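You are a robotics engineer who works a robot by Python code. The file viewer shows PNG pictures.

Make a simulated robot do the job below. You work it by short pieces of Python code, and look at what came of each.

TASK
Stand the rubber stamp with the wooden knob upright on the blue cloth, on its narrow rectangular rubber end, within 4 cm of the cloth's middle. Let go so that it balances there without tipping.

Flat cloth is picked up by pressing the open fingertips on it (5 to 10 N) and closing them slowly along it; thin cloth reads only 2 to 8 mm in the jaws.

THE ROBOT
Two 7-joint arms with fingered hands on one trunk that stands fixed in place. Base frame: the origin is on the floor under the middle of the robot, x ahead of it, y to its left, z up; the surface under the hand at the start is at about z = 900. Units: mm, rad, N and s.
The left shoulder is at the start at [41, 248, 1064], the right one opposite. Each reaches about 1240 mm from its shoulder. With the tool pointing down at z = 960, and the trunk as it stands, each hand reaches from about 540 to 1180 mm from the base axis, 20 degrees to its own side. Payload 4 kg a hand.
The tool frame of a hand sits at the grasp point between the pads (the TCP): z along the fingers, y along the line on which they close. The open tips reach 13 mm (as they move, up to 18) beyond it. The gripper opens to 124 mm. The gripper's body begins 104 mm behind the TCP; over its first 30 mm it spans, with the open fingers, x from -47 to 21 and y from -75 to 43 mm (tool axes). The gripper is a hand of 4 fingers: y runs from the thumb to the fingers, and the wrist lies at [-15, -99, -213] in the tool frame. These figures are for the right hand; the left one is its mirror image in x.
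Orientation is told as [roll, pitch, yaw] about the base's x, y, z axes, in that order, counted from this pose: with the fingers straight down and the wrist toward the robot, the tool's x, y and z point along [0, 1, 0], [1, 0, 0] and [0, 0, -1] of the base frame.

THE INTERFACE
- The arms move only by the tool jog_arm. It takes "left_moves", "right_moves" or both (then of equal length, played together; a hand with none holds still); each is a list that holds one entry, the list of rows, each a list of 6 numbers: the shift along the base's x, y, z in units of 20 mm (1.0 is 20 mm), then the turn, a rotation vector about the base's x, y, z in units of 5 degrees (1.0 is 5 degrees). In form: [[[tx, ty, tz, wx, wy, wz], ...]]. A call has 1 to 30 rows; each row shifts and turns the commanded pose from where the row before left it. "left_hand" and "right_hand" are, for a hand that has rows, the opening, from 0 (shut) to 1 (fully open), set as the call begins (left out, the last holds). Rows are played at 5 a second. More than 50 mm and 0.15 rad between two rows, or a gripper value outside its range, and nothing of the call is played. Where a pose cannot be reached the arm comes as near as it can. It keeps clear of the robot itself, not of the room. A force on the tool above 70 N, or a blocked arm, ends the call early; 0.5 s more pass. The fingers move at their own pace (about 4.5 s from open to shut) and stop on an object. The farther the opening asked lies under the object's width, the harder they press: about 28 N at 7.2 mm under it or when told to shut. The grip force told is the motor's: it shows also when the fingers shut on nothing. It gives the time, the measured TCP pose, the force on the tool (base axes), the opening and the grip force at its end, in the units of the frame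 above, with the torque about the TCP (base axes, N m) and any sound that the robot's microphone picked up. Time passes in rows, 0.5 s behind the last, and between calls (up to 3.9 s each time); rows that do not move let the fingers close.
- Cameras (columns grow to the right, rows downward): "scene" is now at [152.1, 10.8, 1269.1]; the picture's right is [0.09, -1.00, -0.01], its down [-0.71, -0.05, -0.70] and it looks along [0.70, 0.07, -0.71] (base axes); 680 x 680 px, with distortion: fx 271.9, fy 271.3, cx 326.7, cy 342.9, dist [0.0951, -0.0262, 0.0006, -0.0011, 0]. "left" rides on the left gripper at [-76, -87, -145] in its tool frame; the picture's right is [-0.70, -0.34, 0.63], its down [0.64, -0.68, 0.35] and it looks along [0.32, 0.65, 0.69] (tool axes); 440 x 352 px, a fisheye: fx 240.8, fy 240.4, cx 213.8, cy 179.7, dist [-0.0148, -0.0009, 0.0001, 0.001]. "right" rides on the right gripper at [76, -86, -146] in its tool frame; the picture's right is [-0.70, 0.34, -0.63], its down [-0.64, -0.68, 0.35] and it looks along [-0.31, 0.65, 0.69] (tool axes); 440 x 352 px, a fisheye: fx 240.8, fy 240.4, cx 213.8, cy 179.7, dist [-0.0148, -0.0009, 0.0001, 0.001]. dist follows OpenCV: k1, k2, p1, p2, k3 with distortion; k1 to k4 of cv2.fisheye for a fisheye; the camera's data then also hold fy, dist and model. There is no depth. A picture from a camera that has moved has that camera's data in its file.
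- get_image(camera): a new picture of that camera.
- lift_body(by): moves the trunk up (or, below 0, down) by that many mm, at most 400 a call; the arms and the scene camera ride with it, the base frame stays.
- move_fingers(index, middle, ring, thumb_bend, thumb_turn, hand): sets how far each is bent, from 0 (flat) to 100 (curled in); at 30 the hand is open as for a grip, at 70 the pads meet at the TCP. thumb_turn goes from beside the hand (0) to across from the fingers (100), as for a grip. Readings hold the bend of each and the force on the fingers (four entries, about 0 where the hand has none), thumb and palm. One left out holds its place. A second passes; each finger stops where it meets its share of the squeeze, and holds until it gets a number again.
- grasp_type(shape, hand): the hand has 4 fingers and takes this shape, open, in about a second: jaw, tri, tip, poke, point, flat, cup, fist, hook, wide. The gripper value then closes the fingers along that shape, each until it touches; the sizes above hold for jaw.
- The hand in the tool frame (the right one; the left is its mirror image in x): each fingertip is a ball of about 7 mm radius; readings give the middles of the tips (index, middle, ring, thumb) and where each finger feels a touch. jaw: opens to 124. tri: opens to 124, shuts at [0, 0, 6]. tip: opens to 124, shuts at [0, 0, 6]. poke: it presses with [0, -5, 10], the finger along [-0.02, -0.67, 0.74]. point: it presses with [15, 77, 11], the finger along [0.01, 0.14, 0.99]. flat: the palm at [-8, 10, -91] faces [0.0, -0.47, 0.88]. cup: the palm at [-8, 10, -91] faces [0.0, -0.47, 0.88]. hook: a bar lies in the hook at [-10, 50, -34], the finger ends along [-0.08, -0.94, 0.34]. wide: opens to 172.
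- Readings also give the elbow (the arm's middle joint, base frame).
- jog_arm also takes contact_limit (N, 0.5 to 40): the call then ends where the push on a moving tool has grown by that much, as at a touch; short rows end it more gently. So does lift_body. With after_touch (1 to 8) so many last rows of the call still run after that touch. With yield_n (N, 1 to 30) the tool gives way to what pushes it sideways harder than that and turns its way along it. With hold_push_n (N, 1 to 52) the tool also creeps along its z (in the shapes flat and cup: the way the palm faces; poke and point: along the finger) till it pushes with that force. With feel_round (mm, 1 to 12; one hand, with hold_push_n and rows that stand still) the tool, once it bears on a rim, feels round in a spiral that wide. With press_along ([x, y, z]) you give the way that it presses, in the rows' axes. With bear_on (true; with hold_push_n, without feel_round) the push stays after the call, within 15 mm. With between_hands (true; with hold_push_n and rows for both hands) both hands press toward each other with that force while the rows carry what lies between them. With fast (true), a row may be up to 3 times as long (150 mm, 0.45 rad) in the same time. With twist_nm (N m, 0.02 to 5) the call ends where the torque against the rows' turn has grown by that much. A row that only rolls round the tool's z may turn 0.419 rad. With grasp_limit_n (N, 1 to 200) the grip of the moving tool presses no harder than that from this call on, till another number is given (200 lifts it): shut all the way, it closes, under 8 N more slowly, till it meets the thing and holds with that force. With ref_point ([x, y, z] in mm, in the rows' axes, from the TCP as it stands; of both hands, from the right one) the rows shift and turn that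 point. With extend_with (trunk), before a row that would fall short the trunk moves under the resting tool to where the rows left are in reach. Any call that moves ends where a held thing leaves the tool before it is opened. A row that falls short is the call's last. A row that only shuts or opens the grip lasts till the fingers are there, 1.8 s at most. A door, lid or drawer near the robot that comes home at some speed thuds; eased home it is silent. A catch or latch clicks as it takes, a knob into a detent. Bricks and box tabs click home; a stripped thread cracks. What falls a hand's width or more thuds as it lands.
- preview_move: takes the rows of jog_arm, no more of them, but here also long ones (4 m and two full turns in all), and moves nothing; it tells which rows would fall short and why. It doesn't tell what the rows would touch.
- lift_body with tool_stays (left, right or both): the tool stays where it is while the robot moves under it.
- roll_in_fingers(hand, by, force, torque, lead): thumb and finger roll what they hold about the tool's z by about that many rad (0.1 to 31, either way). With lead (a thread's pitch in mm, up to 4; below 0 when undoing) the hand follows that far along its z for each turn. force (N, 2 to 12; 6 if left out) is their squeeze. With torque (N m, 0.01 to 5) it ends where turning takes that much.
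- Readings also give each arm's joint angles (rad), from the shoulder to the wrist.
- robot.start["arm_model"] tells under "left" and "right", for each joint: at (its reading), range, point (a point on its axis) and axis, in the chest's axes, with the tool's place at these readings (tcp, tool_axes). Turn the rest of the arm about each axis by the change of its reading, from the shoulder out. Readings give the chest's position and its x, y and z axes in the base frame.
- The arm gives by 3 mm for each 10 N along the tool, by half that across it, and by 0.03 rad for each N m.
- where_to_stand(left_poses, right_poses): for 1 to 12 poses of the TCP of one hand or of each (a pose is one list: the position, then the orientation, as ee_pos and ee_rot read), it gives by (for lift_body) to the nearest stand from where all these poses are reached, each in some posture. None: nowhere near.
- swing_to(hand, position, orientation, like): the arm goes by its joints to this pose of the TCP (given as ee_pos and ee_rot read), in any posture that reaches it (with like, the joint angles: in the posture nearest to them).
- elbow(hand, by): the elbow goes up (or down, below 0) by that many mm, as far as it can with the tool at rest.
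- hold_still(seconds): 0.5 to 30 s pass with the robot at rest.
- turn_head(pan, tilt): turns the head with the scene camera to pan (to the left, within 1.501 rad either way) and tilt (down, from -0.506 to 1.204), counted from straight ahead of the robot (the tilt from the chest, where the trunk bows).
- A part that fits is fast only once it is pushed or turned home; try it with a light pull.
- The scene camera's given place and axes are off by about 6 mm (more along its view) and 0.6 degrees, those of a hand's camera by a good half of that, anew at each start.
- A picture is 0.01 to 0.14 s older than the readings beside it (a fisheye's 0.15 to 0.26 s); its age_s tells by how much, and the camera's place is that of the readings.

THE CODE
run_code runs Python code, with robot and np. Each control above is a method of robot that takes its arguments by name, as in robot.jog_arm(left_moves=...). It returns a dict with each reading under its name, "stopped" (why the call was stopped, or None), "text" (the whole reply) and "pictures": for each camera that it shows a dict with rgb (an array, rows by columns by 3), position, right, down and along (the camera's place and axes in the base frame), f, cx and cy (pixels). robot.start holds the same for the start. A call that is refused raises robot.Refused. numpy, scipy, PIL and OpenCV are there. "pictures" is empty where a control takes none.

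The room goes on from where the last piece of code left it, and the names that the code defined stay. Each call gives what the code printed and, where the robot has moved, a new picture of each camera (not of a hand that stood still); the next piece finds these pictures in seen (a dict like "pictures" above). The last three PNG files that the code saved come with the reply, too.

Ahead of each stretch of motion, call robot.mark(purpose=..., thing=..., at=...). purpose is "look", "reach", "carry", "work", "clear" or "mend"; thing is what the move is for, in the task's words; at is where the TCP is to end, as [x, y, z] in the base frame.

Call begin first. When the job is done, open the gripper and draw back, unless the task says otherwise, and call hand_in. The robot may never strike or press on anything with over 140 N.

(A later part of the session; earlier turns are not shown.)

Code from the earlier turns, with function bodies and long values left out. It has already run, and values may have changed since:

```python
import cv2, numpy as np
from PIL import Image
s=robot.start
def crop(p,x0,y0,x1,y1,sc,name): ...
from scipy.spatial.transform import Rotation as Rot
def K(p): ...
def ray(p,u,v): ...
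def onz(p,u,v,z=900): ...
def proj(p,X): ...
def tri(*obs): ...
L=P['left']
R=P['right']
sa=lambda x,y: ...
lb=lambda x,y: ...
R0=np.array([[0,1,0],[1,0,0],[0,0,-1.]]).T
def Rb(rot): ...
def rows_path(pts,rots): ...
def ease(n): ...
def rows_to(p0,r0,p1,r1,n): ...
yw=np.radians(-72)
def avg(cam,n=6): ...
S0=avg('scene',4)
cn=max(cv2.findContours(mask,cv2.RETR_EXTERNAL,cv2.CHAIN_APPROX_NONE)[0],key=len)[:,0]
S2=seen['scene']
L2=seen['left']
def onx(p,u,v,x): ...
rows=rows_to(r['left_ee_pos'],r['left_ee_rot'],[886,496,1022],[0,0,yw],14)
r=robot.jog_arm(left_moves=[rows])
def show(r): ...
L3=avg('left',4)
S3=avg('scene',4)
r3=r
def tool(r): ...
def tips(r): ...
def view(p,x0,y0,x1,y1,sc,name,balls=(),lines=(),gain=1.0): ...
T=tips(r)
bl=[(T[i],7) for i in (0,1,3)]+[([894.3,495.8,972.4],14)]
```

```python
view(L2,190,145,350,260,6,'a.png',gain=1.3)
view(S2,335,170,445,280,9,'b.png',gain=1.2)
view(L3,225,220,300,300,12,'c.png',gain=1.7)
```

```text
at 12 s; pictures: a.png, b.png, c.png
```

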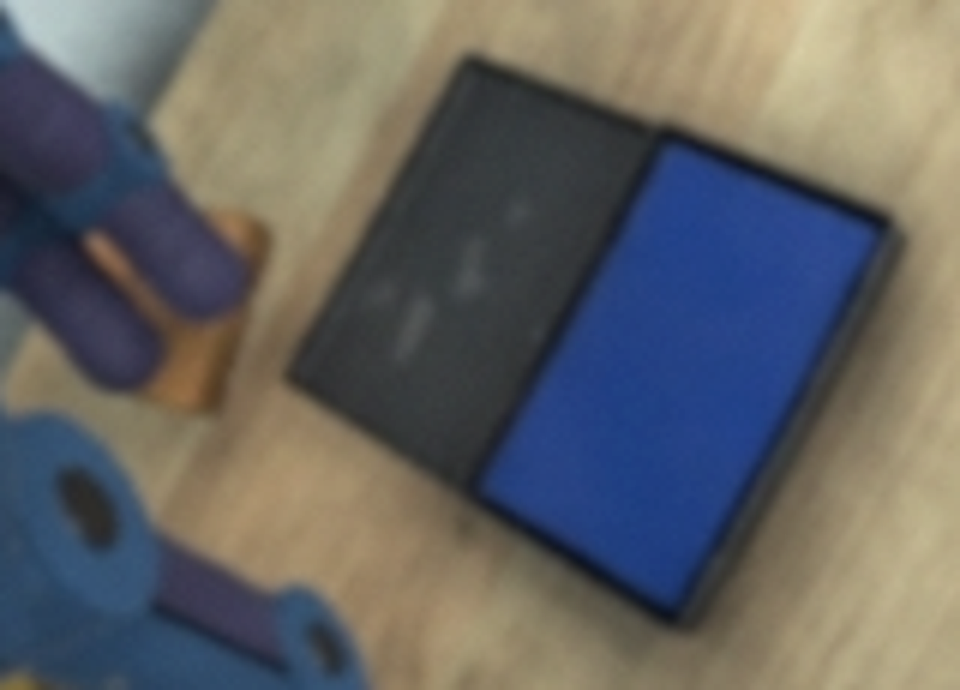

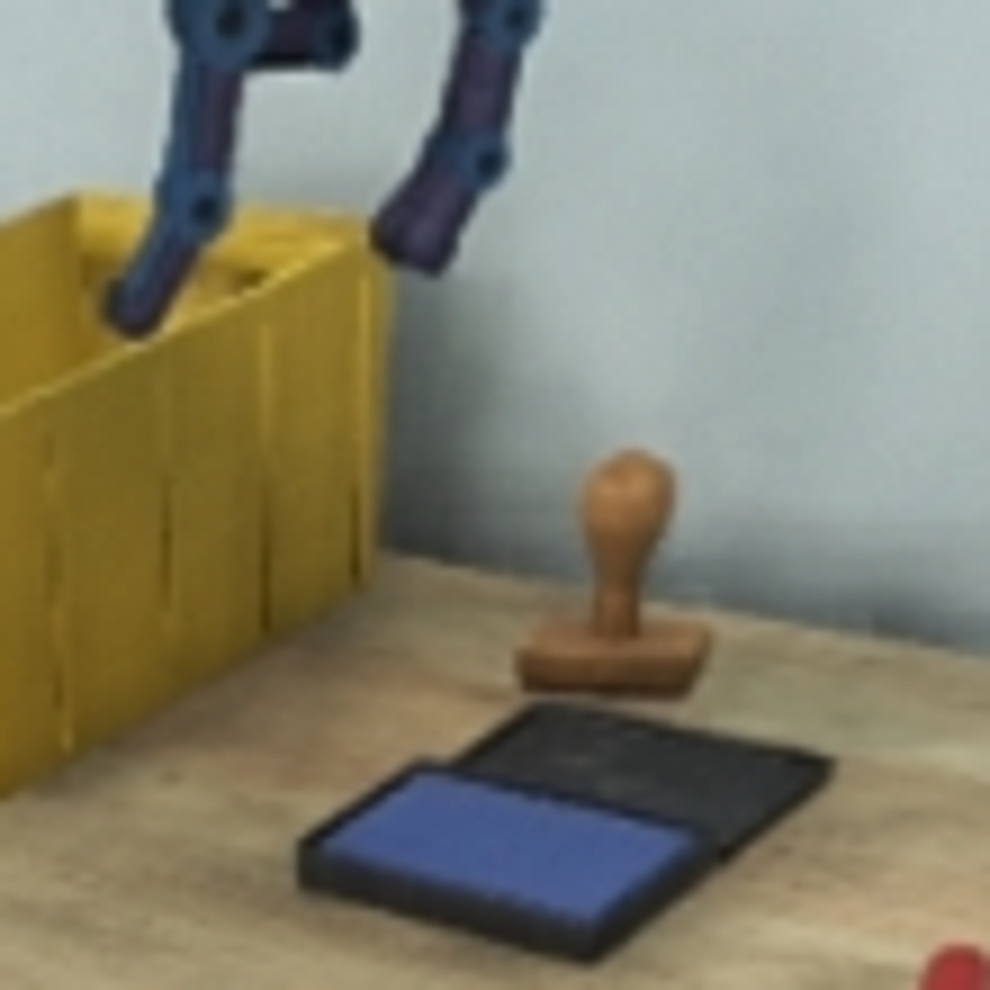

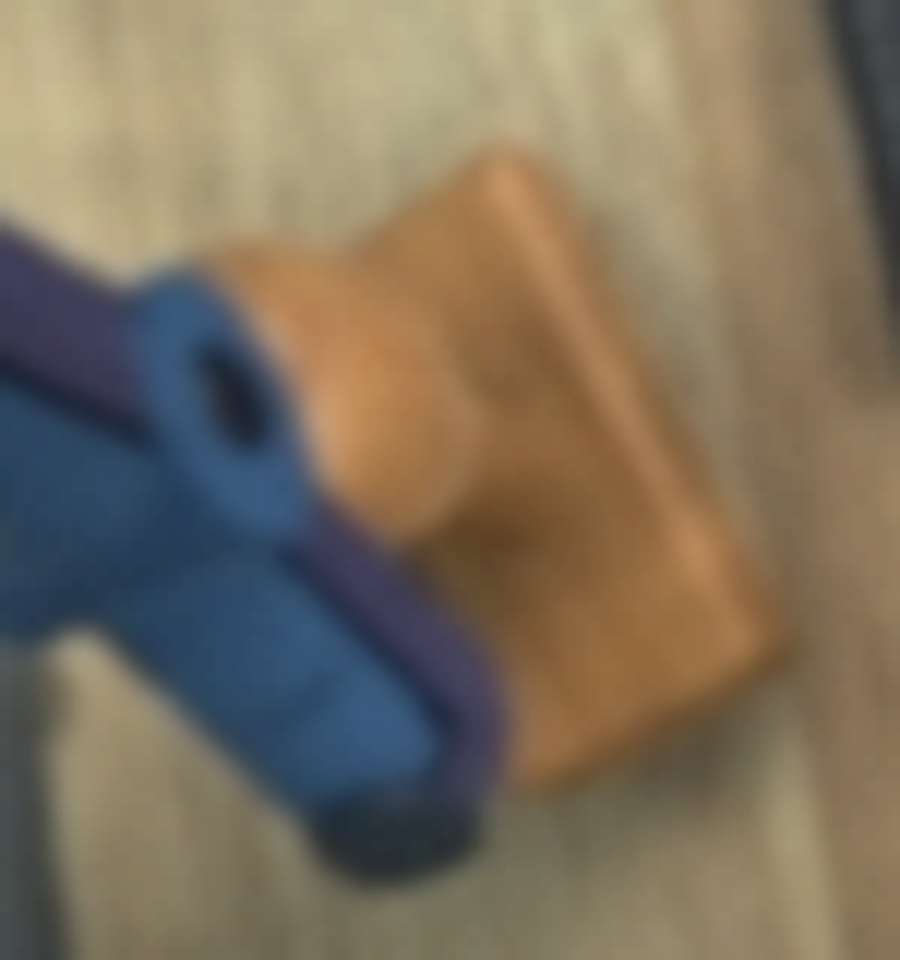

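```python
from scipy.optimize import least_squares
def cr(p,x0,y0,sc): return lambda x,y:(p,x0+(x+.5)/sc-.5,y0+(y+.5)/sc-.5)
l3a=cr(L3,180,160,7);l3c=cr(L3,270,110,6);l3k=cr(L3,225,220,12);s3=cr(S3,365,180,10);l2=cr(L2,190,145,6);s2=cr(S2,335,170,9)
obs=dict(
 knob=[sa(338,246),lb(213,207),l3k(275,410),s3(396,455)],
 bNL=[sa(130,638),lb(622,740),l2(680,612),l3c(868,545),s3(55,845)],
 bNR=[sa(464,655),lb(950,455),l2(882,228),l3c(637,95),s3(352,930)],
 bFR=[sa(540,553),lb(793,290),l2(668,141),l3c(378,232),s3(478,826)],
 bFL=[sa(230,540),lb(500,550),l2(479,490),l3c(556,692),s3(175,762)],
 sp1=[lb(637,303),l2(517,210),l3c(283,457)],
 sp2=[lb(570,351),l2(467,281),l3c(302,566)],
 sp3=[lb(502,381),l2(413,326),l3c(287,662)],
 lFL=[lb(372,385),l2(287,378),l3c(193,858)],
 lFR=[lb(645,135),l2(467,53),l3c(70,383),s3(627,752),sa(654,468)],
 sNL=[lb(283,388),l2(203,408),l3k(755,645),s3(275,630)],
 sNR=[lb(390,225),l2(252,218),l3k(502,165),s3(467,638)],
)
T2=np.array([727.5,507.8,1082.6])+np.array(r3['left_fingertips'])@(Rb([-.005,.003,-.432]).as_matrix()@R0).T
known=[(T[0],l3a(303,210)),(T[1],l3a(208,295)),(T[3],s3(226,280)),(T[0],s3(524,287)),(T2[3],s2(134,305)),(T2[0],s2(425,248)),(T2[1],s2(398,232))]
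def corr(p,c):
    q=dict(p);M=np.stack([p['right'],p['down'],p['along']],1)
    q['position']=p['position']+M@c[:3];M2=M@Rot.from_rotvec(np.radians(c[3:])).as_matrix()
    q['right'],q['down'],q['along']=M2.T;return q
names=list(obs)
def res(x):
    cs,cl=x[:6],x[6:12];X=x[12:].reshape(-1,3);o=[]
    g=lambda p:corr(p,cl if p['model']=='fisheye' else cs)
    for n,Xi in zip(names,X):
        for p,u,v in obs[n]: o+=list((proj(g(p),Xi)[0]-[u,v])/(0.6 if n[0] in 'bk' else 0.9))
    for Xi,(p,u,v) in known: o+=list((proj(g(p),Xi)[0]-[u,v])/0.6)
    o+=list(cs/[4,4,6,.4,.4,.4])+list(cl/[2.2,2.2,3.5,.25,.25,.25])
    return np.array(o)
x0=np.r_[np.zeros(12),np.concatenate([tri(*obs[n])[0] for n in names])]
f=least_squares(res,x0);cs,cl=f.x[:6],f.x[6:12]
sd=np.sqrt(np.diag(np.linalg.inv(f.jac.T@f.jac)))
print(cs,cl,np.sqrt(np.mean(f.fun**2)))
XX=dict(zip(names,f.x[12:].reshape(-1,3)))
for i,n in enumerate(names): print(n,XX[n].round(1),sd[12+3*i:15+3*i].round(1))
C=lambda p:corr(p,cl if p['model']=='fisheye' else cs)
k=XX['knob']
bl=[(T[i],7) for i in (0,1,3)]+[(k,14)]
ln=[[k+[0,0,16],[k[0],k[1],XX['sNL'][2]]],[XX['sNL'],XX['sNR']]]
view(C(L3),180,160,330,310,7,'a.png',bl,ln,gain=1.4)
view(C(S3),365,180,445,280,10,'b.png',bl,ln,gain=1.2)
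view(C(L),205,105,275,175,12,'c.png',bl[3:],ln,gain=1.2)
print('wall',onz(C(L3),*l3a(300,500)[1:],900),onz(C(L3),*l3a(355,950)[1:],900))
```

```text
[ 3.07   2.597  0.86  -0.208  0.197  0.179] [-1.438  2.016 -1.926  0.247 -0.152 -0.232] 0.5214835352653082
knob [910.  499.9 961. ] [1.1 0.7 1.3]
bNL [731.8 499.7 912.9] [0.9 0.7 1.1]
bNR [732.2 399.6 913.1] [0.8 0.7 1.1]
bFR [794.8 400.6 913.9] [0.7 0.6 1.1]
bFL [795.  500.1 912.7] [0.8 0.7 1.2]
sp1 [832.1 431.7 902.9] [1.4 1.1 2.7]
sp2 [835.6 454.7 902.2] [1.4 1.1 2.7]
sp3 [843.4 472.8 903.3] [1.4 1.  2.8]
lFL [871.  503.6 905.4] [1.8 1.  3.2]
lFR [871.4 396.2 906. ] [1.3 1.  1.6]
sNL [890.2 523.8 910.5] [1.7 1.  2.5]
sNR [907.3 468.7 912.4] [1.7 1.  2.4]
wall [980.864 439.794 900.   ] [980.443 534.308 900.   ]
at 12 s; pictures: a.png, b.png, c.png
```

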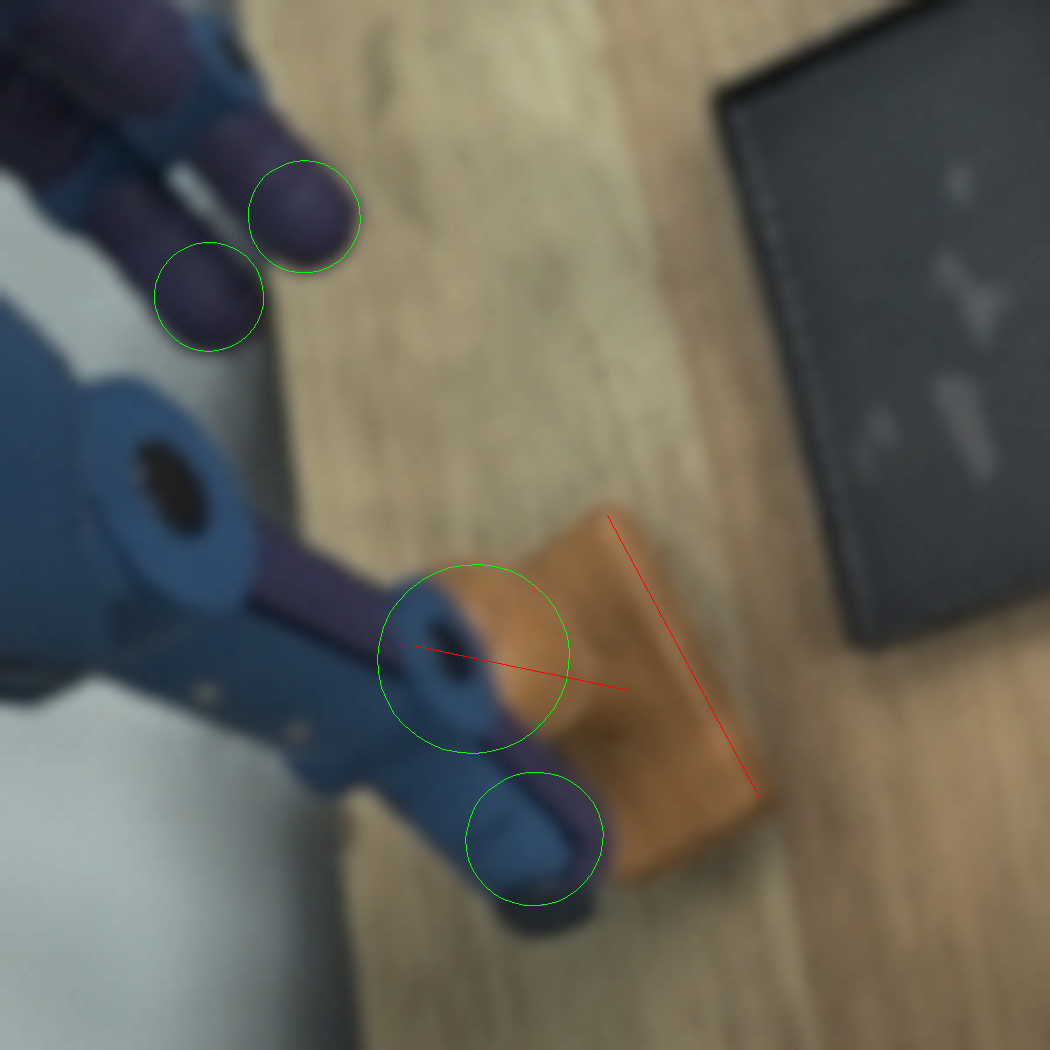

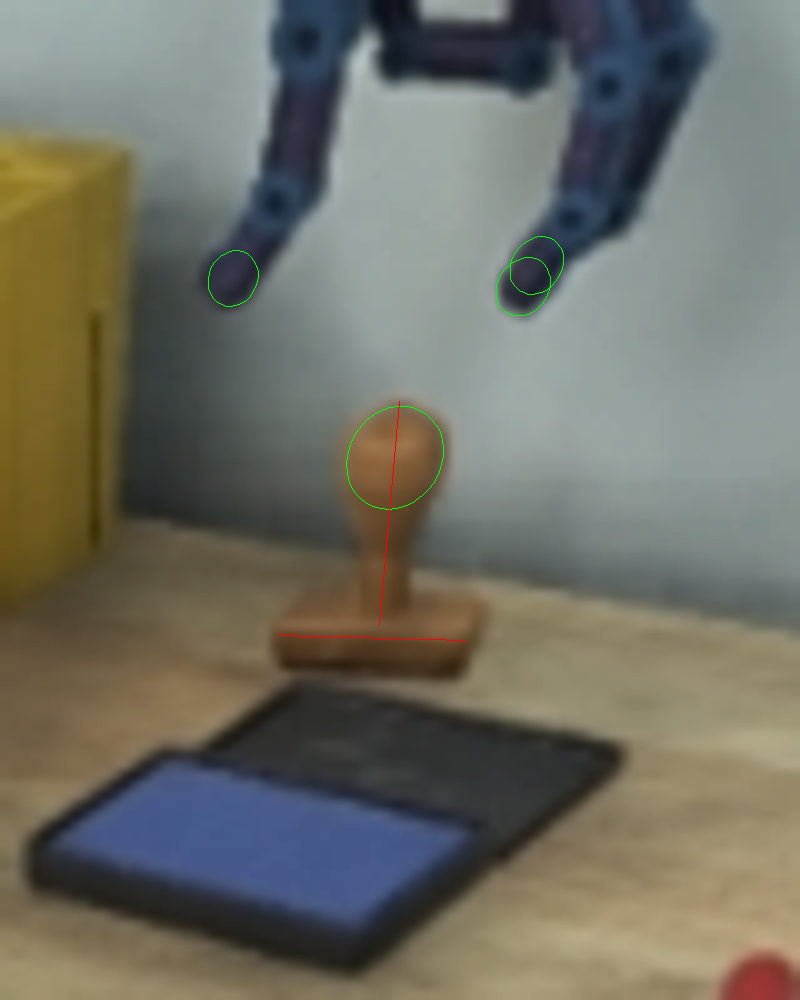

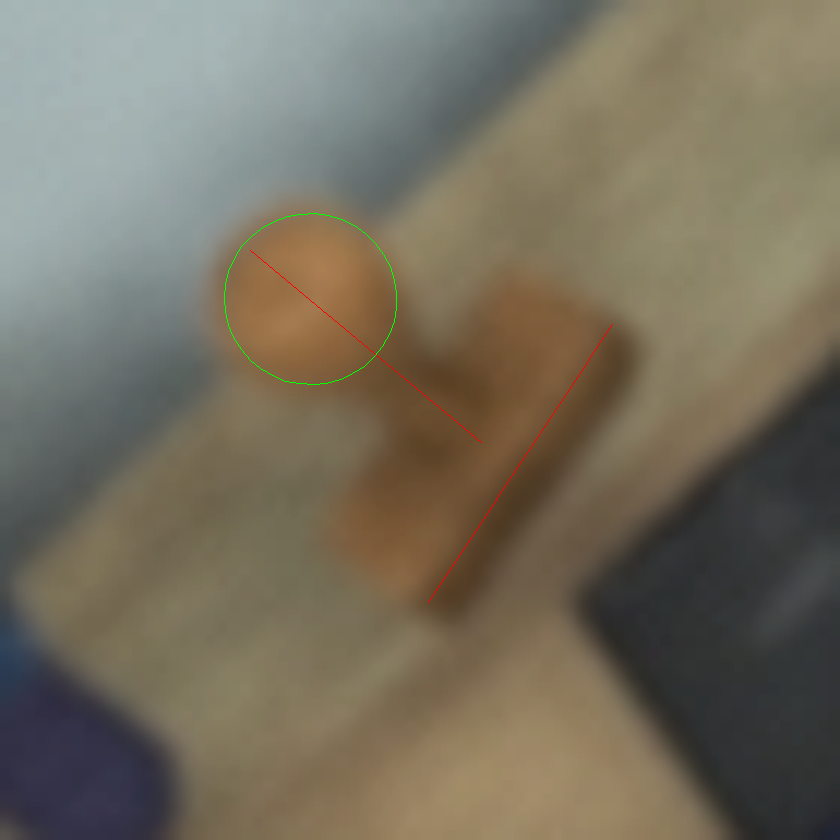

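```python
g=[909.3,499.7,964.5]
robot.mark(purpose="reach",thing="rubber stamp with the wooden knob",at=g)
r=robot.jog_arm(left_moves=[rows_to(r['left_ee_pos'],r['left_ee_rot'],g,[0,0,yw],9)],left_hand=0.42)
show(r)
L4=avg('left',3);S4=avg('scene',3);r4=r
T4=tips(r);bl=[(T4[i],7) for i in (0,1,3)]+[(k,15)]
view(C(L4),170,150,310,300,7,'a.png',bl,ln,gain=1.5)
view(C(S4),365,180,445,280,10,'b.png',bl,ln,gain=1.2)
```

```text
time: 14.6
left_ee_pos: [908.7, 499.0, 967.4]
left_ee_rot: [0.003, 0.001, -1.259]
left_force: [-0.6, 0.5, -0.2]
left_torque: [-0.02, 0.02, -0.01]
left_opening: 52.6
left_finger_force: 0.0
left_shape: tri
left_bend: [53.0, 53.0, 95.0, 53.0, 100.0]
left_finger forces: [0.0, 0.0, 0.0, 0.0, 0.0, 0.1]
left_fingertips: [[-7.4, 32.9, 4.8], [8.5, 33.3, 4.3], [24.8, -10.8, -67.4], [-0.7, -33.8, 6.3]]
left_joint angles: [2.021, 0.833, -1.88, 0.963, 2.379, -1.354, -1.213]
left_elbow: [402.4, 610.8, 1160.0]
left joints allow a turn about the tool's z of: [0.873, -3.84]
head pan, tilt: [0.752, 0.602]
stops so far: 1
at 15 s; pictures: scene, left, a.png, b.png
```

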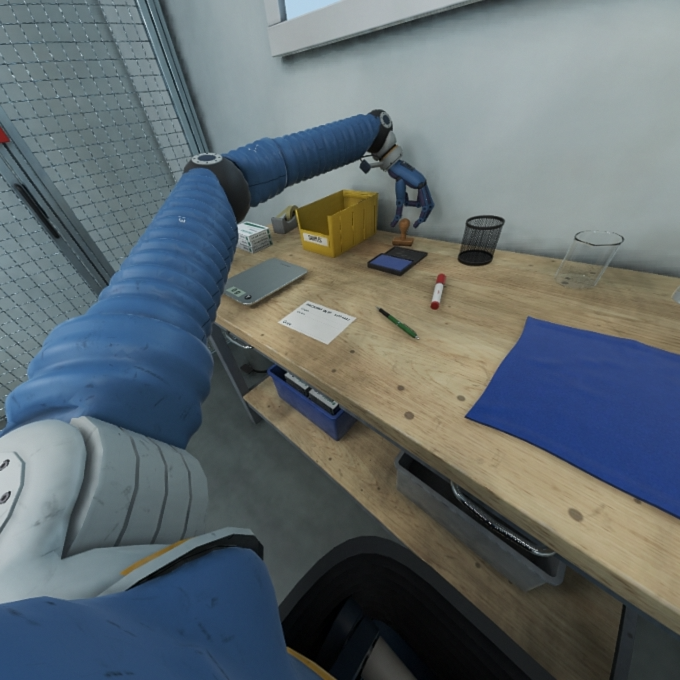

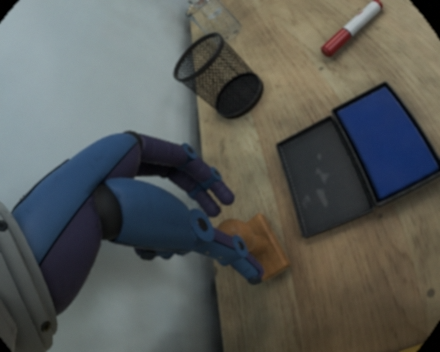

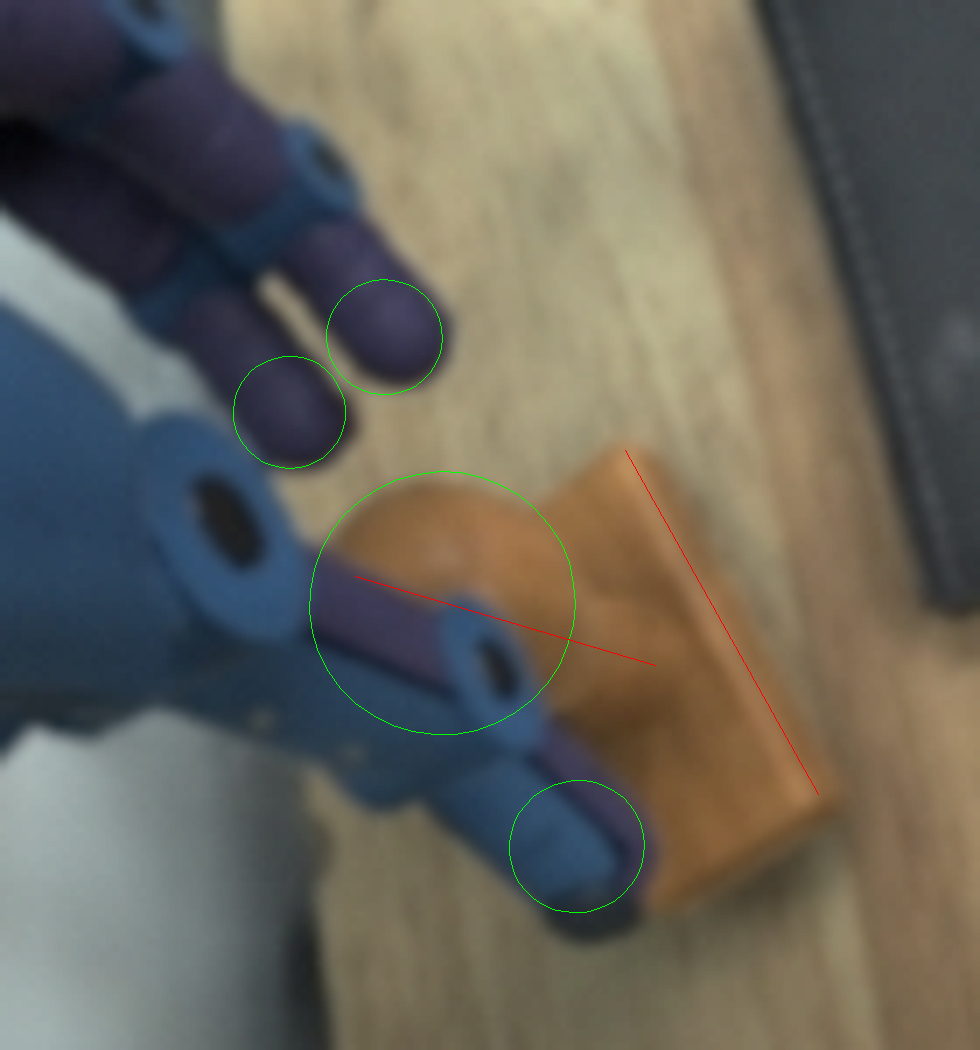

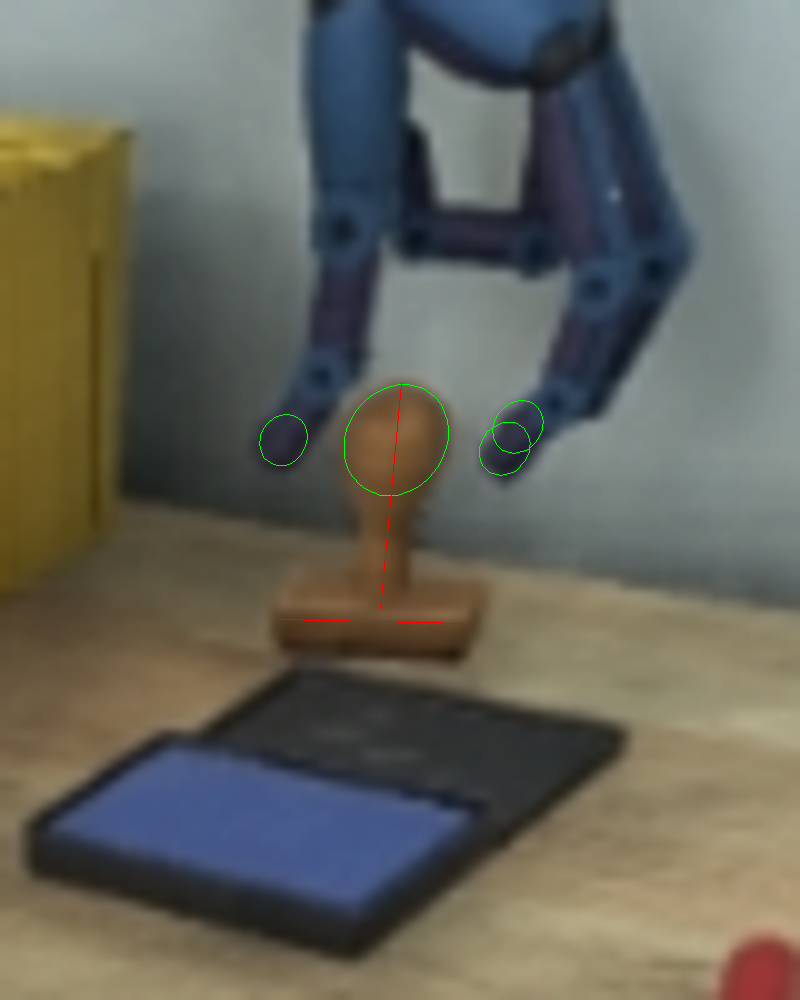

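```python
q=robot.get_image(camera='left');print(q.keys());print(q['text'])
print(q['pictures']['left']['position'],L4['position'],r['pictures']['left']['position'] if r['pictures'] else None)
print(r['chest position'],r['chest axes'])
```

```text
dict_keys(['stopped', 'text', 'taken', 'pictures'])
taken
[ 809.8  556.1 1112.1] [ 809.8  556.1 1112.1] None
[8.7, 1.8, 1065.2] [[0.9872, -0.0003, -0.1593], [0.0, 1.0, -0.0019], [0.1593, 0.0019, 0.9872]]
at 15 s; pictures: none, as the robot has not moved
```

```python
robot.mark(purpose="reach",thing="rubber stamp with the wooden knob",at=[908.8,502,962.5])
d=np.array([0.0,2.8,-4.5])/20
rows=[list(map(float,np.r_[d*.6,0,0,0])),list(map(float,np.r_[d*.4,0,0,0]))]+[[0]*6]*7
r=robot.jog_arm(left_moves=[rows],left_hand=0.0,grasp_limit_n=7)
show(r)
L5=avg('left',3);S5=avg('scene',3);r5=r
T5=tips(r);bl=[(T5[i],7) for i in (0,1,3)]+[(k,15)]
view(C(L5),170,150,310,300,7,'a.png',bl,ln,gain=1.5)
view(C(S5),365,180,445,280,10,'b.png',bl,ln,gain=1.2)
```

```text
time: 16.8
left_ee_pos: [908.7, 501.1, 960.6]
left_ee_rot: [0.003, 0.001, -1.259]
left_force: [0.3, -0.4, 0.9]
left_mean force: [-0.04, -0.2, 0.36]
left_torque: [-0.02, 0.0, -0.01]
left_opening: 29.8
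left_finger_force: 6.5
left_shape: tri
left_bend: [60.0, 60.0, 100.0, 61.0, 100.0]
left_finger forces: [2.5, 3.6, 0.0, 0.0, 6.1, 0.0]
left_fingertips: [[-7.7, 22.2, 4.6], [9.7, 23.7, 5.2], [23.9, -7.6, -78.2], [0.0, -21.2, 6.8]]
left_touch: [[-6.1, 18.4, 3.1], [6.8, 19.3, 3.4], -, [-1.2, -7.6, -10.8]]
left_joint angles: [2.012, 0.834, -1.876, 0.958, 2.377, -1.354, -1.22]
left_elbow: [406.9, 609.2, 1158.8]
left joints allow a turn about the tool's z of: [0.873, -3.84]
head pan, tilt: [0.752, 0.602]
stops so far: 1
at 17 s; pictures: scene, left, a.png, b.png
```

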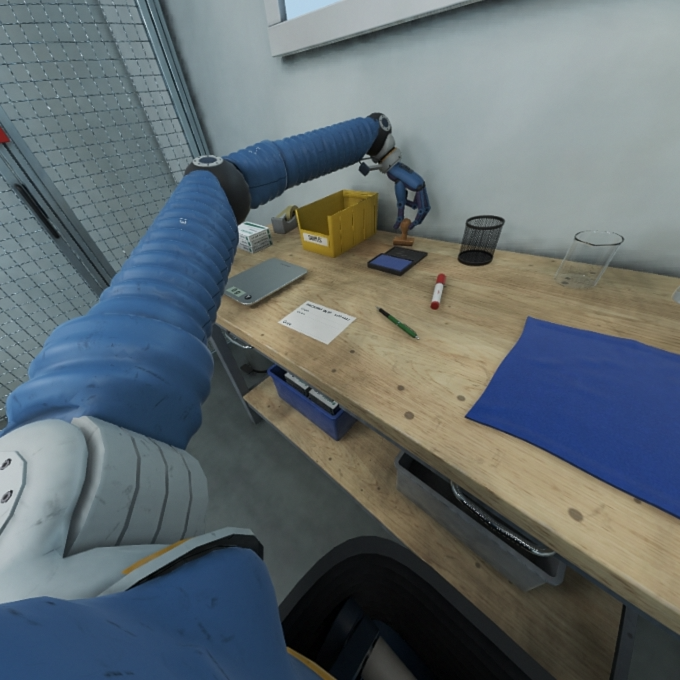

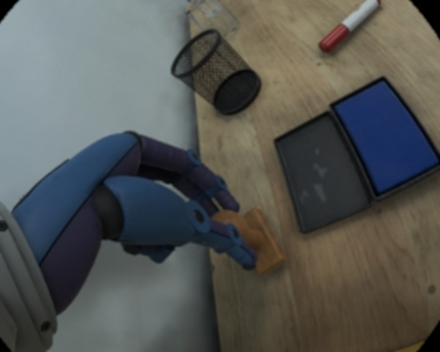

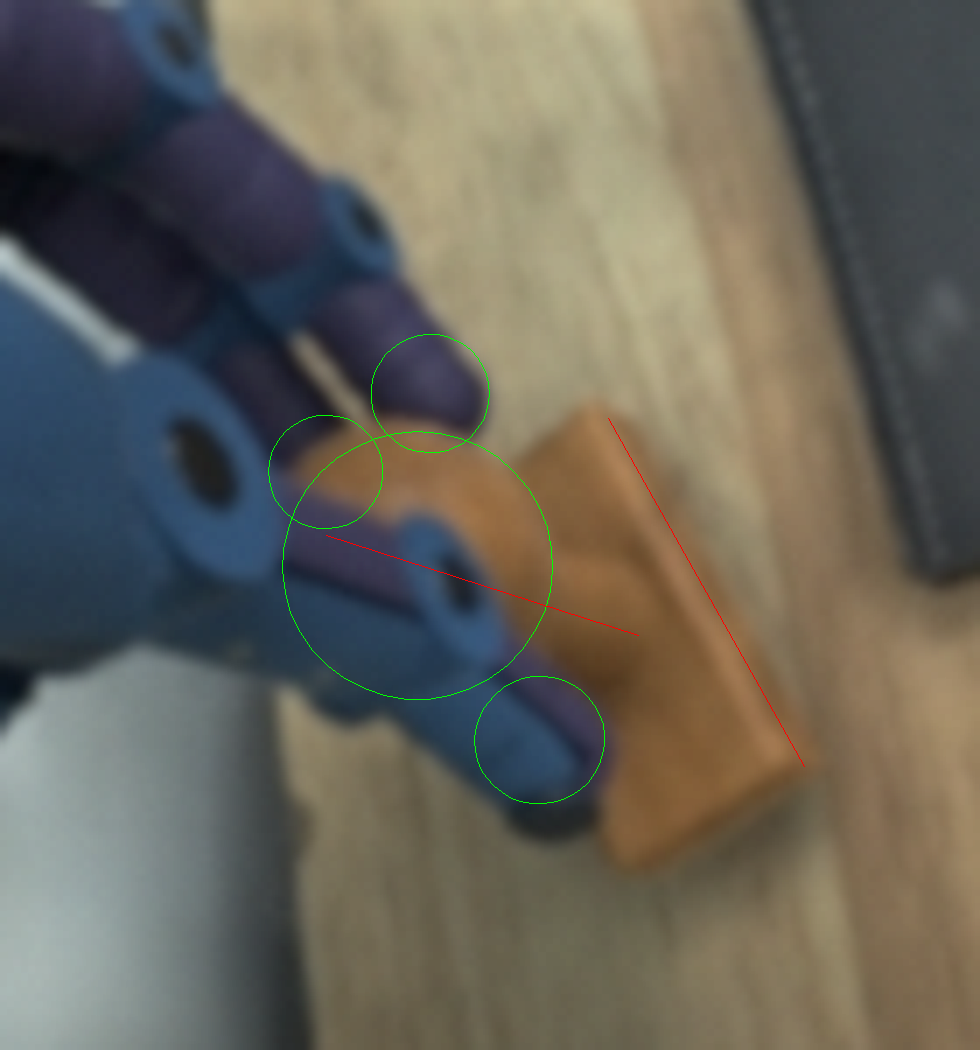

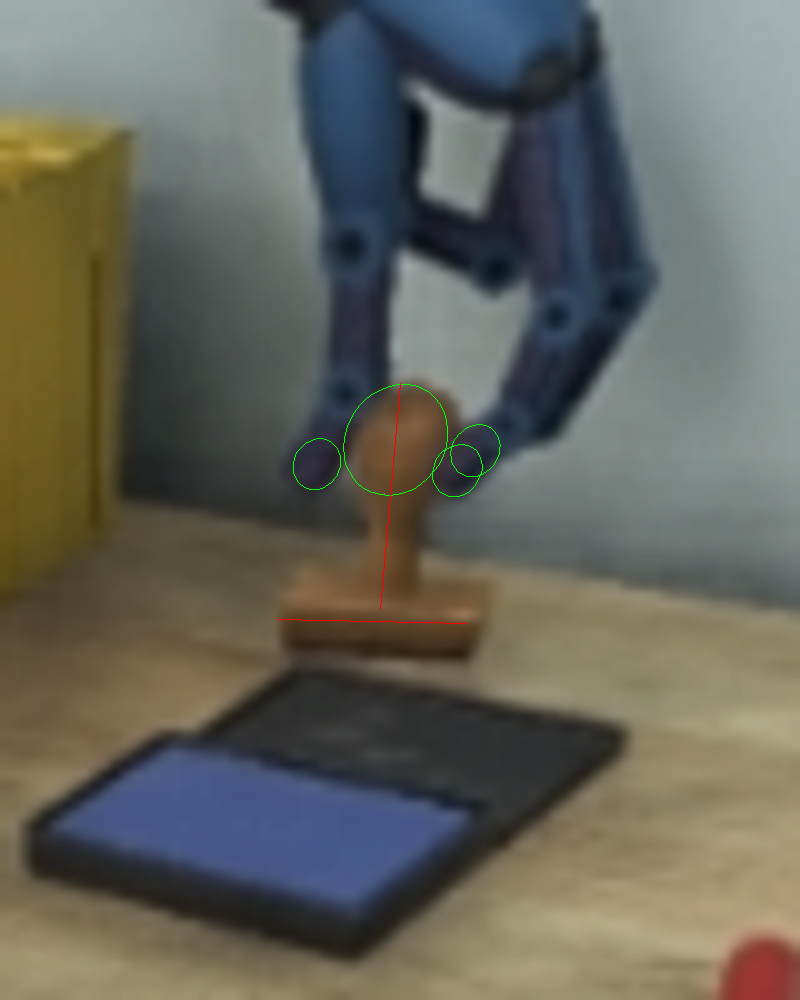

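```python
am=s['arm_model']['left']
def fk(q,r):
    Rm=np.eye(3);t=np.zeros(3);pts=[]
    for i in range(7):
        p=np.array(am['point'][i]);a=np.array(am['axis'][i]);pts.append(Rm@p+t)
        Ri=Rot.from_rotvec(a/np.linalg.norm(a)*(q[i]-am['at'][i])).as_matrix()
        t=t+Rm@(p-Ri@p);Rm=Rm@Ri
    Cm=np.array(r['chest axes']).T;c=np.array(r['chest position'])
    return c+Cm@(Rm@am['tcp']+t),Cm@Rm@np.array(am['tool_axes']).T,[c+Cm@p for p in pts]
def sim(r,rows):
    q=np.array(r['left_joint angles']);out=[]
    for row in rows:
        for _ in range(4):
            p,M,_p=fk(q,r);J=np.zeros((6,7))
            for j in range(7):
                dq=q.copy();dq[j]+=1e-4;p2,M2,_p=fk(dq,r);J[:3,j]=(p2-p)/1e-4;J[3:,j]=Rot.from_matrix(M2@np.linalg.inv(M)).as_rotvec()/1e-4
            q=q+np.linalg.pinv(J)@np.r_[np.array(row[:3])*20,np.radians(np.array(row[3:])*5)]/4
        p,M,pp=fk(q,r);out.append((p.round(),pp[3].round(),q.round(2)))
    return out
W=np.array([onz(C(S0),u,v,903)[:2] for u,v in cn],np.float32); M=cv2.moments(W); mid=np.array([M['m10']/M['m00'],M['m01']/M['m00']]);print('mid',mid)
print('wrinkle',onz(C(S0),275+340/5,270+272/5,903),onz(C(S0),275+450/5,270+275/5,903),'pen cup',onz(C(S0),255,241,902))
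from scipy.interpolate import BSpline
def curve(ctrl,n):
    ctrl=np.array(ctrl,float);m=len(ctrl);kk=min(3,m-1)
    b=BSpline(np.r_[[0]*kk,np.linspace(0,1,m-kk+1),[1]*kk],ctrl,kk)(np.linspace(0,1,800))
    l=np.r_[0,np.cumsum(np.linalg.norm(np.diff(b,axis=0),axis=1))]
    return np.stack([np.interp(ease(n)*l[-1],l,b[:,i]) for i in range(3)],1)
p0=np.array(r['left_ee_pos']);tg=mid+[-10,-8]
path=curve([p0,p0+[0,0,45],[860,490,1035],[690,330,1040],[tg[0]+10,tg[1]+40,1030],[tg[0],tg[1],1010],[tg[0],tg[1],982]],28)
carry=rows_path(path,[Rb([0,0,0])]*len(path))
print(np.linalg.norm(np.array(carry)[:,:3],axis=1).max()*20)
for o in sim(r,carry)[1::2]: print(o)
print(robot.preview_move(left_moves=[carry])['text'])
```

```text
mid [563.065 -43.668]
wrinkle [559.43  11.95 903.  ] [560.565 -31.763 903.   ] pen cup [905.038 281.172 902.   ]
39.47218795453021
(array([903., 499., 979.]), array([ 405.,  608., 1161.]), array([ 2.02,  0.83, -1.87,  0.95,  2.38, -1.37, -1.21]))
(array([ 894.,  496., 1008.]), array([ 398.,  612., 1174.]), array([ 2.06,  0.84, -1.87,  0.98,  2.37, -1.38, -1.18]))
(array([ 859.,  478., 1031.]), array([ 368.,  636., 1185.]), array([ 2.12,  0.91, -1.88,  1.13,  2.35, -1.36, -1.09]))
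(array([ 812.,  443., 1040.]), array([ 332.,  661., 1190.]), array([ 2.18,  0.98, -1.89,  1.34,  2.32, -1.3 , -0.98]))
(array([ 762.,  395., 1044.]), array([ 305.,  678., 1192.]), array([ 2.23,  1.04, -1.9 ,  1.54,  2.28, -1.23, -0.85]))
(array([ 715.,  336., 1045.]), array([ 290.,  685., 1198.]), array([ 2.27,  1.06, -1.91,  1.72,  2.24, -1.16, -0.7 ]))
(array([ 673.,  270., 1044.]), array([ 292.,  680., 1210.]), array([ 2.3 ,  1.05, -1.91,  1.87,  2.2 , -1.08, -0.55]))
(array([ 638.,  199., 1042.]), array([ 308.,  663., 1229.]), array([ 2.33,  0.99, -1.92,  1.98,  2.16, -0.99, -0.4 ]))
(array([ 608.,  130., 1039.]), array([ 332.,  635., 1255.]), array([ 2.35,  0.91, -1.93,  2.05,  2.11, -0.9 , -0.24]))
(array([ 583.,   66., 1036.]), array([ 358.,  598., 1283.]), array([ 2.37,  0.8 , -1.93,  2.1 ,  2.06, -0.82, -0.1 ]))
(array([ 563.,   11., 1030.]), array([ 381.,  557., 1309.]), array([ 2.39,  0.7 , -1.94,  2.12,  2.02, -0.75,  0.03]))
(array([ 549.,  -32., 1019.]), array([ 398.,  520., 1328.]), array([ 2.4 ,  0.62, -1.95,  2.13,  1.97, -0.69,  0.14]))
(array([543., -51., 998.]), array([ 409.,  499., 1333.]), array([ 2.39,  0.57, -1.98,  2.14,  1.91, -0.64,  0.2 ]))
(array([542., -52., 988.]), array([ 412.,  496., 1331.]), array([ 2.39,  0.56, -1.99,  2.15,  1.89, -0.62,  0.22]))
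every row is in reach
left fingertips at the last pose, as now bent (base frame): [[553.0, -75.0, 977.0], [569.0, -71.0, 977.0], [574.0, -37.0, 1060.0], [547.0, -31.0, 975.0]]
at 17 s; pictures: scene
```

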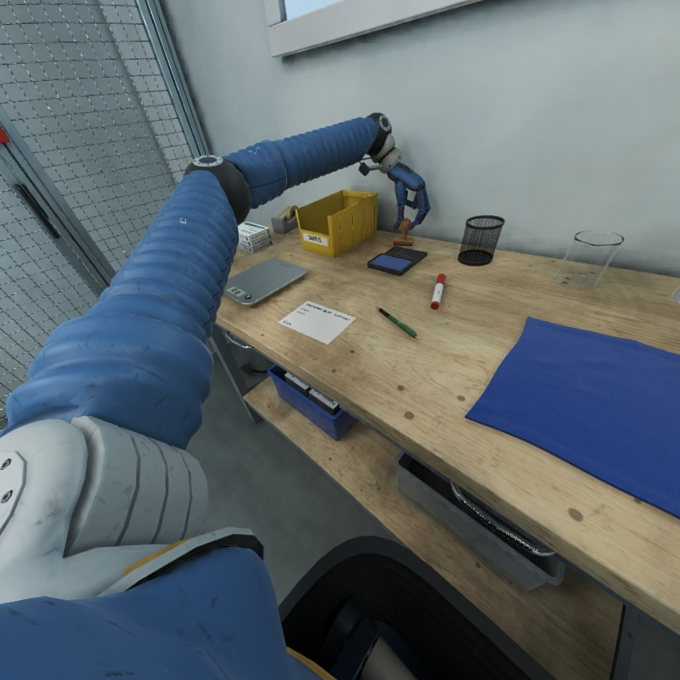

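```python
tg=mid+[-11,-11]
path=curve([p0,p0+[0,0,45],[860,490,1035],[690,330,1040],[tg[0]+10,tg[1]+40,1030],[tg[0],tg[1],1010],[tg[0],tg[1],982]],28)
carry=rows_path(path,[Rb([0,0,0])]*len(path))+[[0]*6]*2
robot.mark(purpose="carry",thing="rubber stamp to the middle of the blue cloth",at=[float(tg[0]),float(tg[1]),964])
r=robot.jog_arm(left_moves=[carry])
show(r)
L6=avg('left',3);S6=avg('scene',3);r6=r
view(C(L6),170,150,310,300,7,'a.png',gain=1.5)
view(C(L5),170,150,310,300,7,'b.png',gain=1.5)
view(C(S6),540,300,680,450,7,'c.png',gain=1.2)
```

```text
time: 21.1
left_ee_pos: [609.3, 109.9, 1033.6]
left_ee_rot: [0.002, 0.007, -1.26]
left_force: [0.8, 0.0, 0.2]
left_torque: [-0.03, 0.02, 0.02]
left_opening: 7.7
left_finger_force: 0.1
left_shape: tri
left_bend: [66.0, 67.0, 95.0, 68.0, 100.0]
left_finger forces: [0.0, 0.0, 0.1, 0.0, 0.0, 0.1]
left_fingertips: [[-8.9, 13.5, 5.1], [8.6, 11.9, 4.6], [24.6, -9.7, -66.8], [0.4, -9.6, 7.3]]
left_joint angles: [2.353, 0.866, -1.93, 2.059, 2.094, -0.88, -0.199]
left_elbow: [342.5, 620.8, 1267.7]
left joints allow a turn about the tool's z of: [2.967, -3.491]
head pan, tilt: [0.752, 0.602]
stops so far: 1
stopped in row 19 (left hand): the held thing left the tool; the commanded pose is now the measured one
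at 21 s; pictures: scene, left, a.png, b.png, c.png
```

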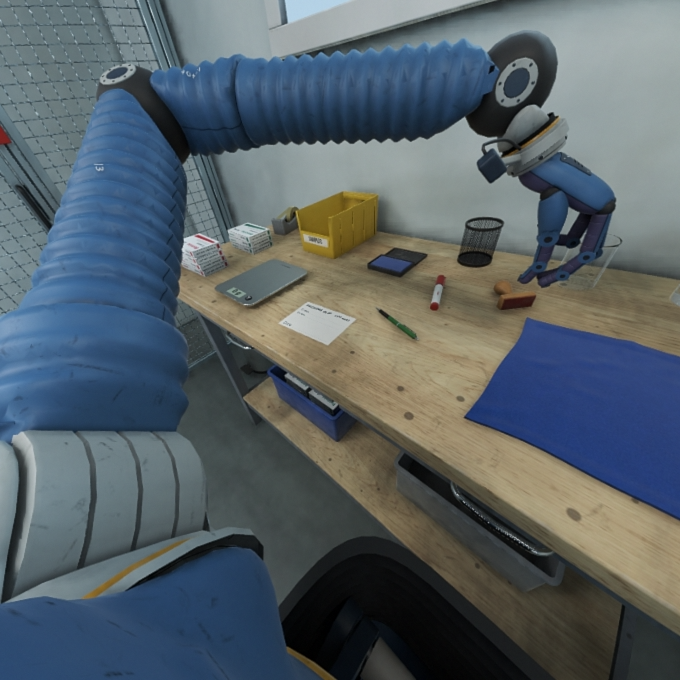

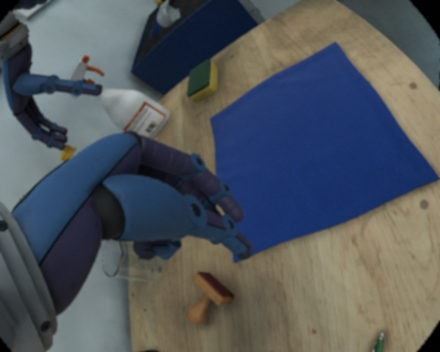

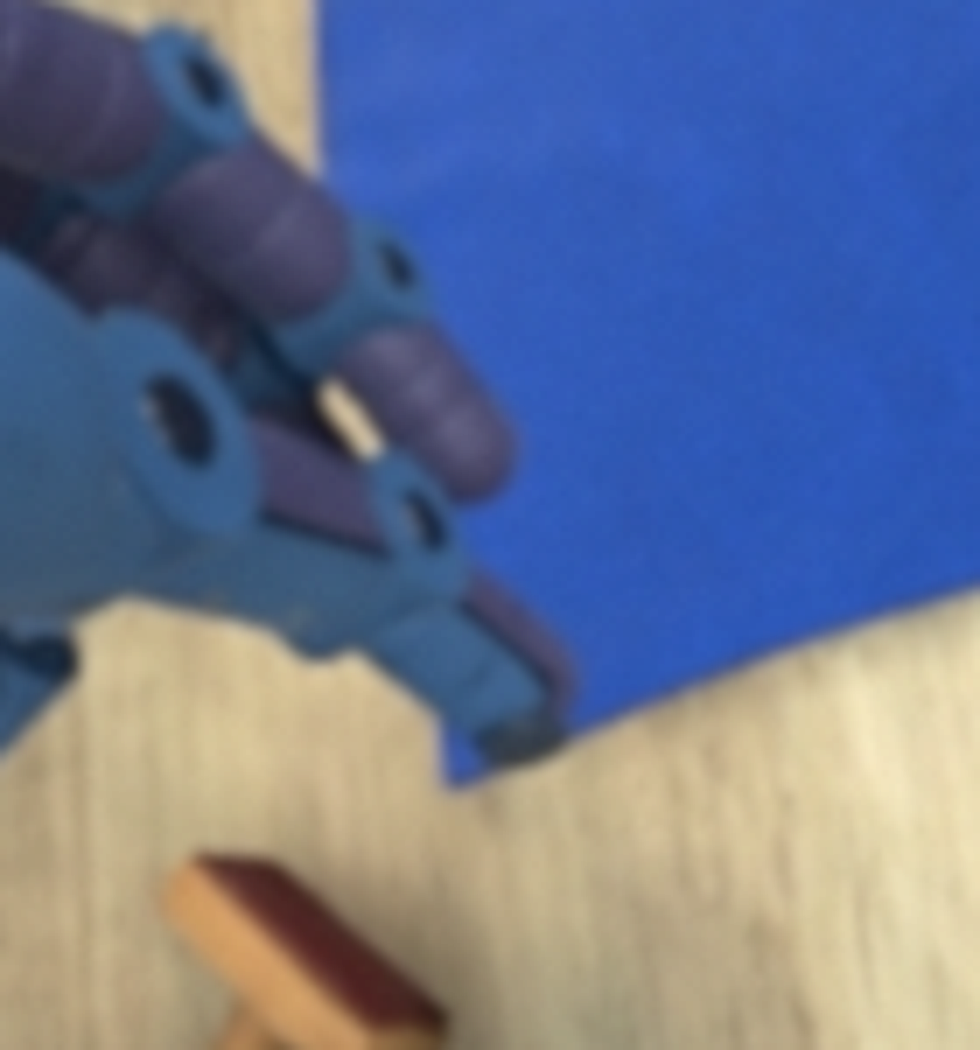

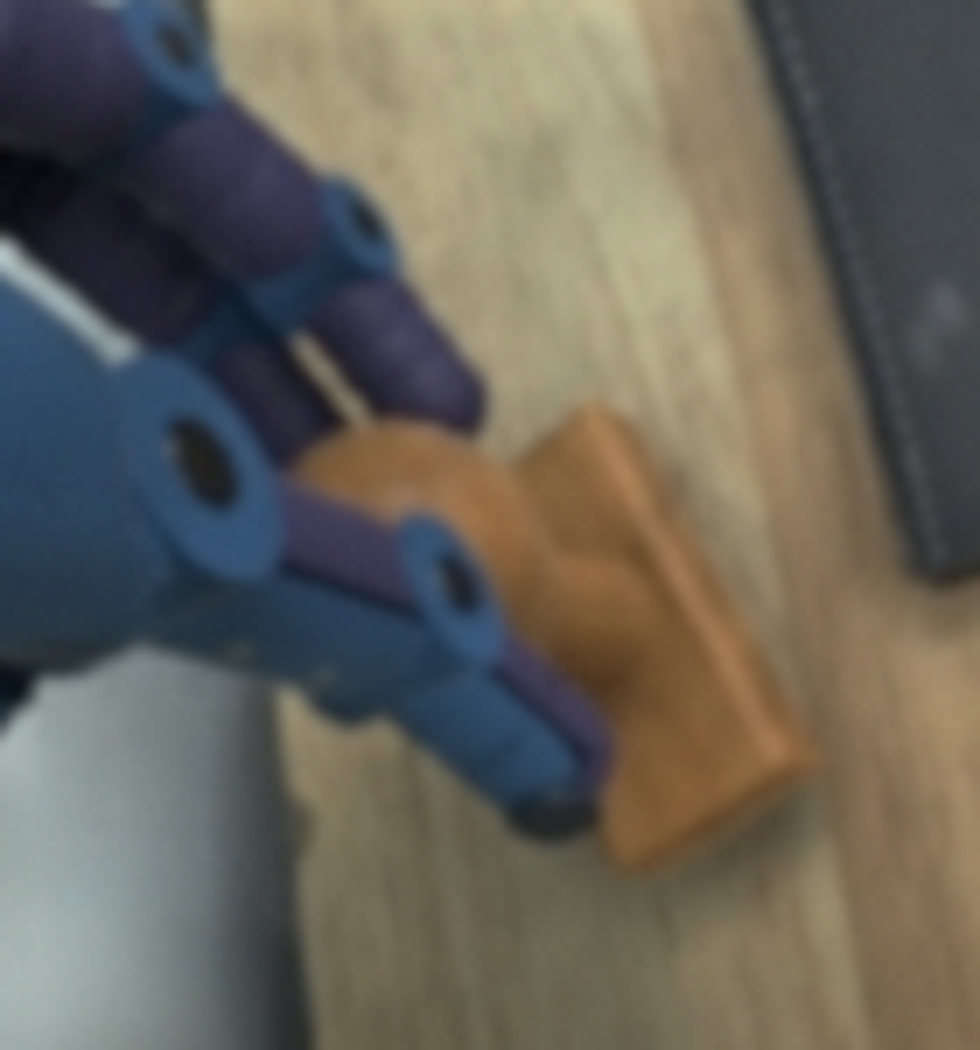

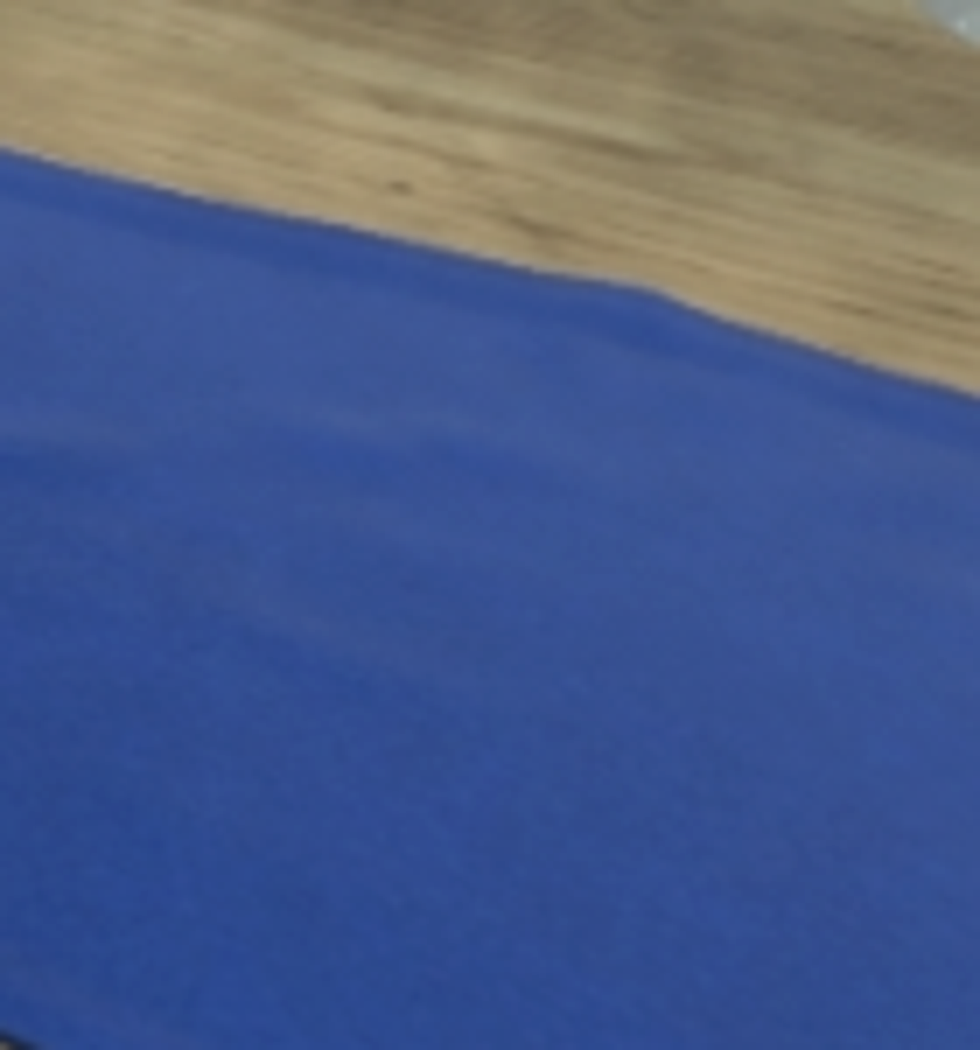

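```python
R6=avg('right',3)
view(C(L6),175,260,250,335,12,'a.png',gain=1.3)
view(C(S6),480,268,552,322,14,'b.png',gain=1.2)
view(R6,0,0,440,352,2,'c.png',gain=1.3)
print(onz(C(S6),502,288,914),onz(C(L6),198,314,914),onz(C(S6),517,303,912),onz(C(L6),216,285,912))
print('beaker',onz(C(S0),328,246,902),'bottle',onz(C(S0),390,247,902),'cap',tri((C(S0),403.5,156),(R,216,166)),'spray',onz(C(S0),461,250,902))
print(r['right_ee_pos'],r['right_elbow'],r['right_joint angles'])
```

```text
[771.176 171.566 914.   ] [763.472 172.55  914.   ] [730.56  130.315 912.   ] [725.687 133.115 912.   ]
beaker [890.71  67.7  902.  ] bottle [ 892.742 -105.663  902.   ] cap (array([ 881.7,  -95.9, 1109.4]), [3.2, 3.2]) spray [ 879.549 -290.624  902.   ]
[794.3, -97.6, 1131.0] [492.7, -499.6, 1139.8] [1.862, 0.569, -1.187, 1.686, -1.984, 1.703, -2.136]
at 21 s; pictures: a.png, b.png, c.png
```

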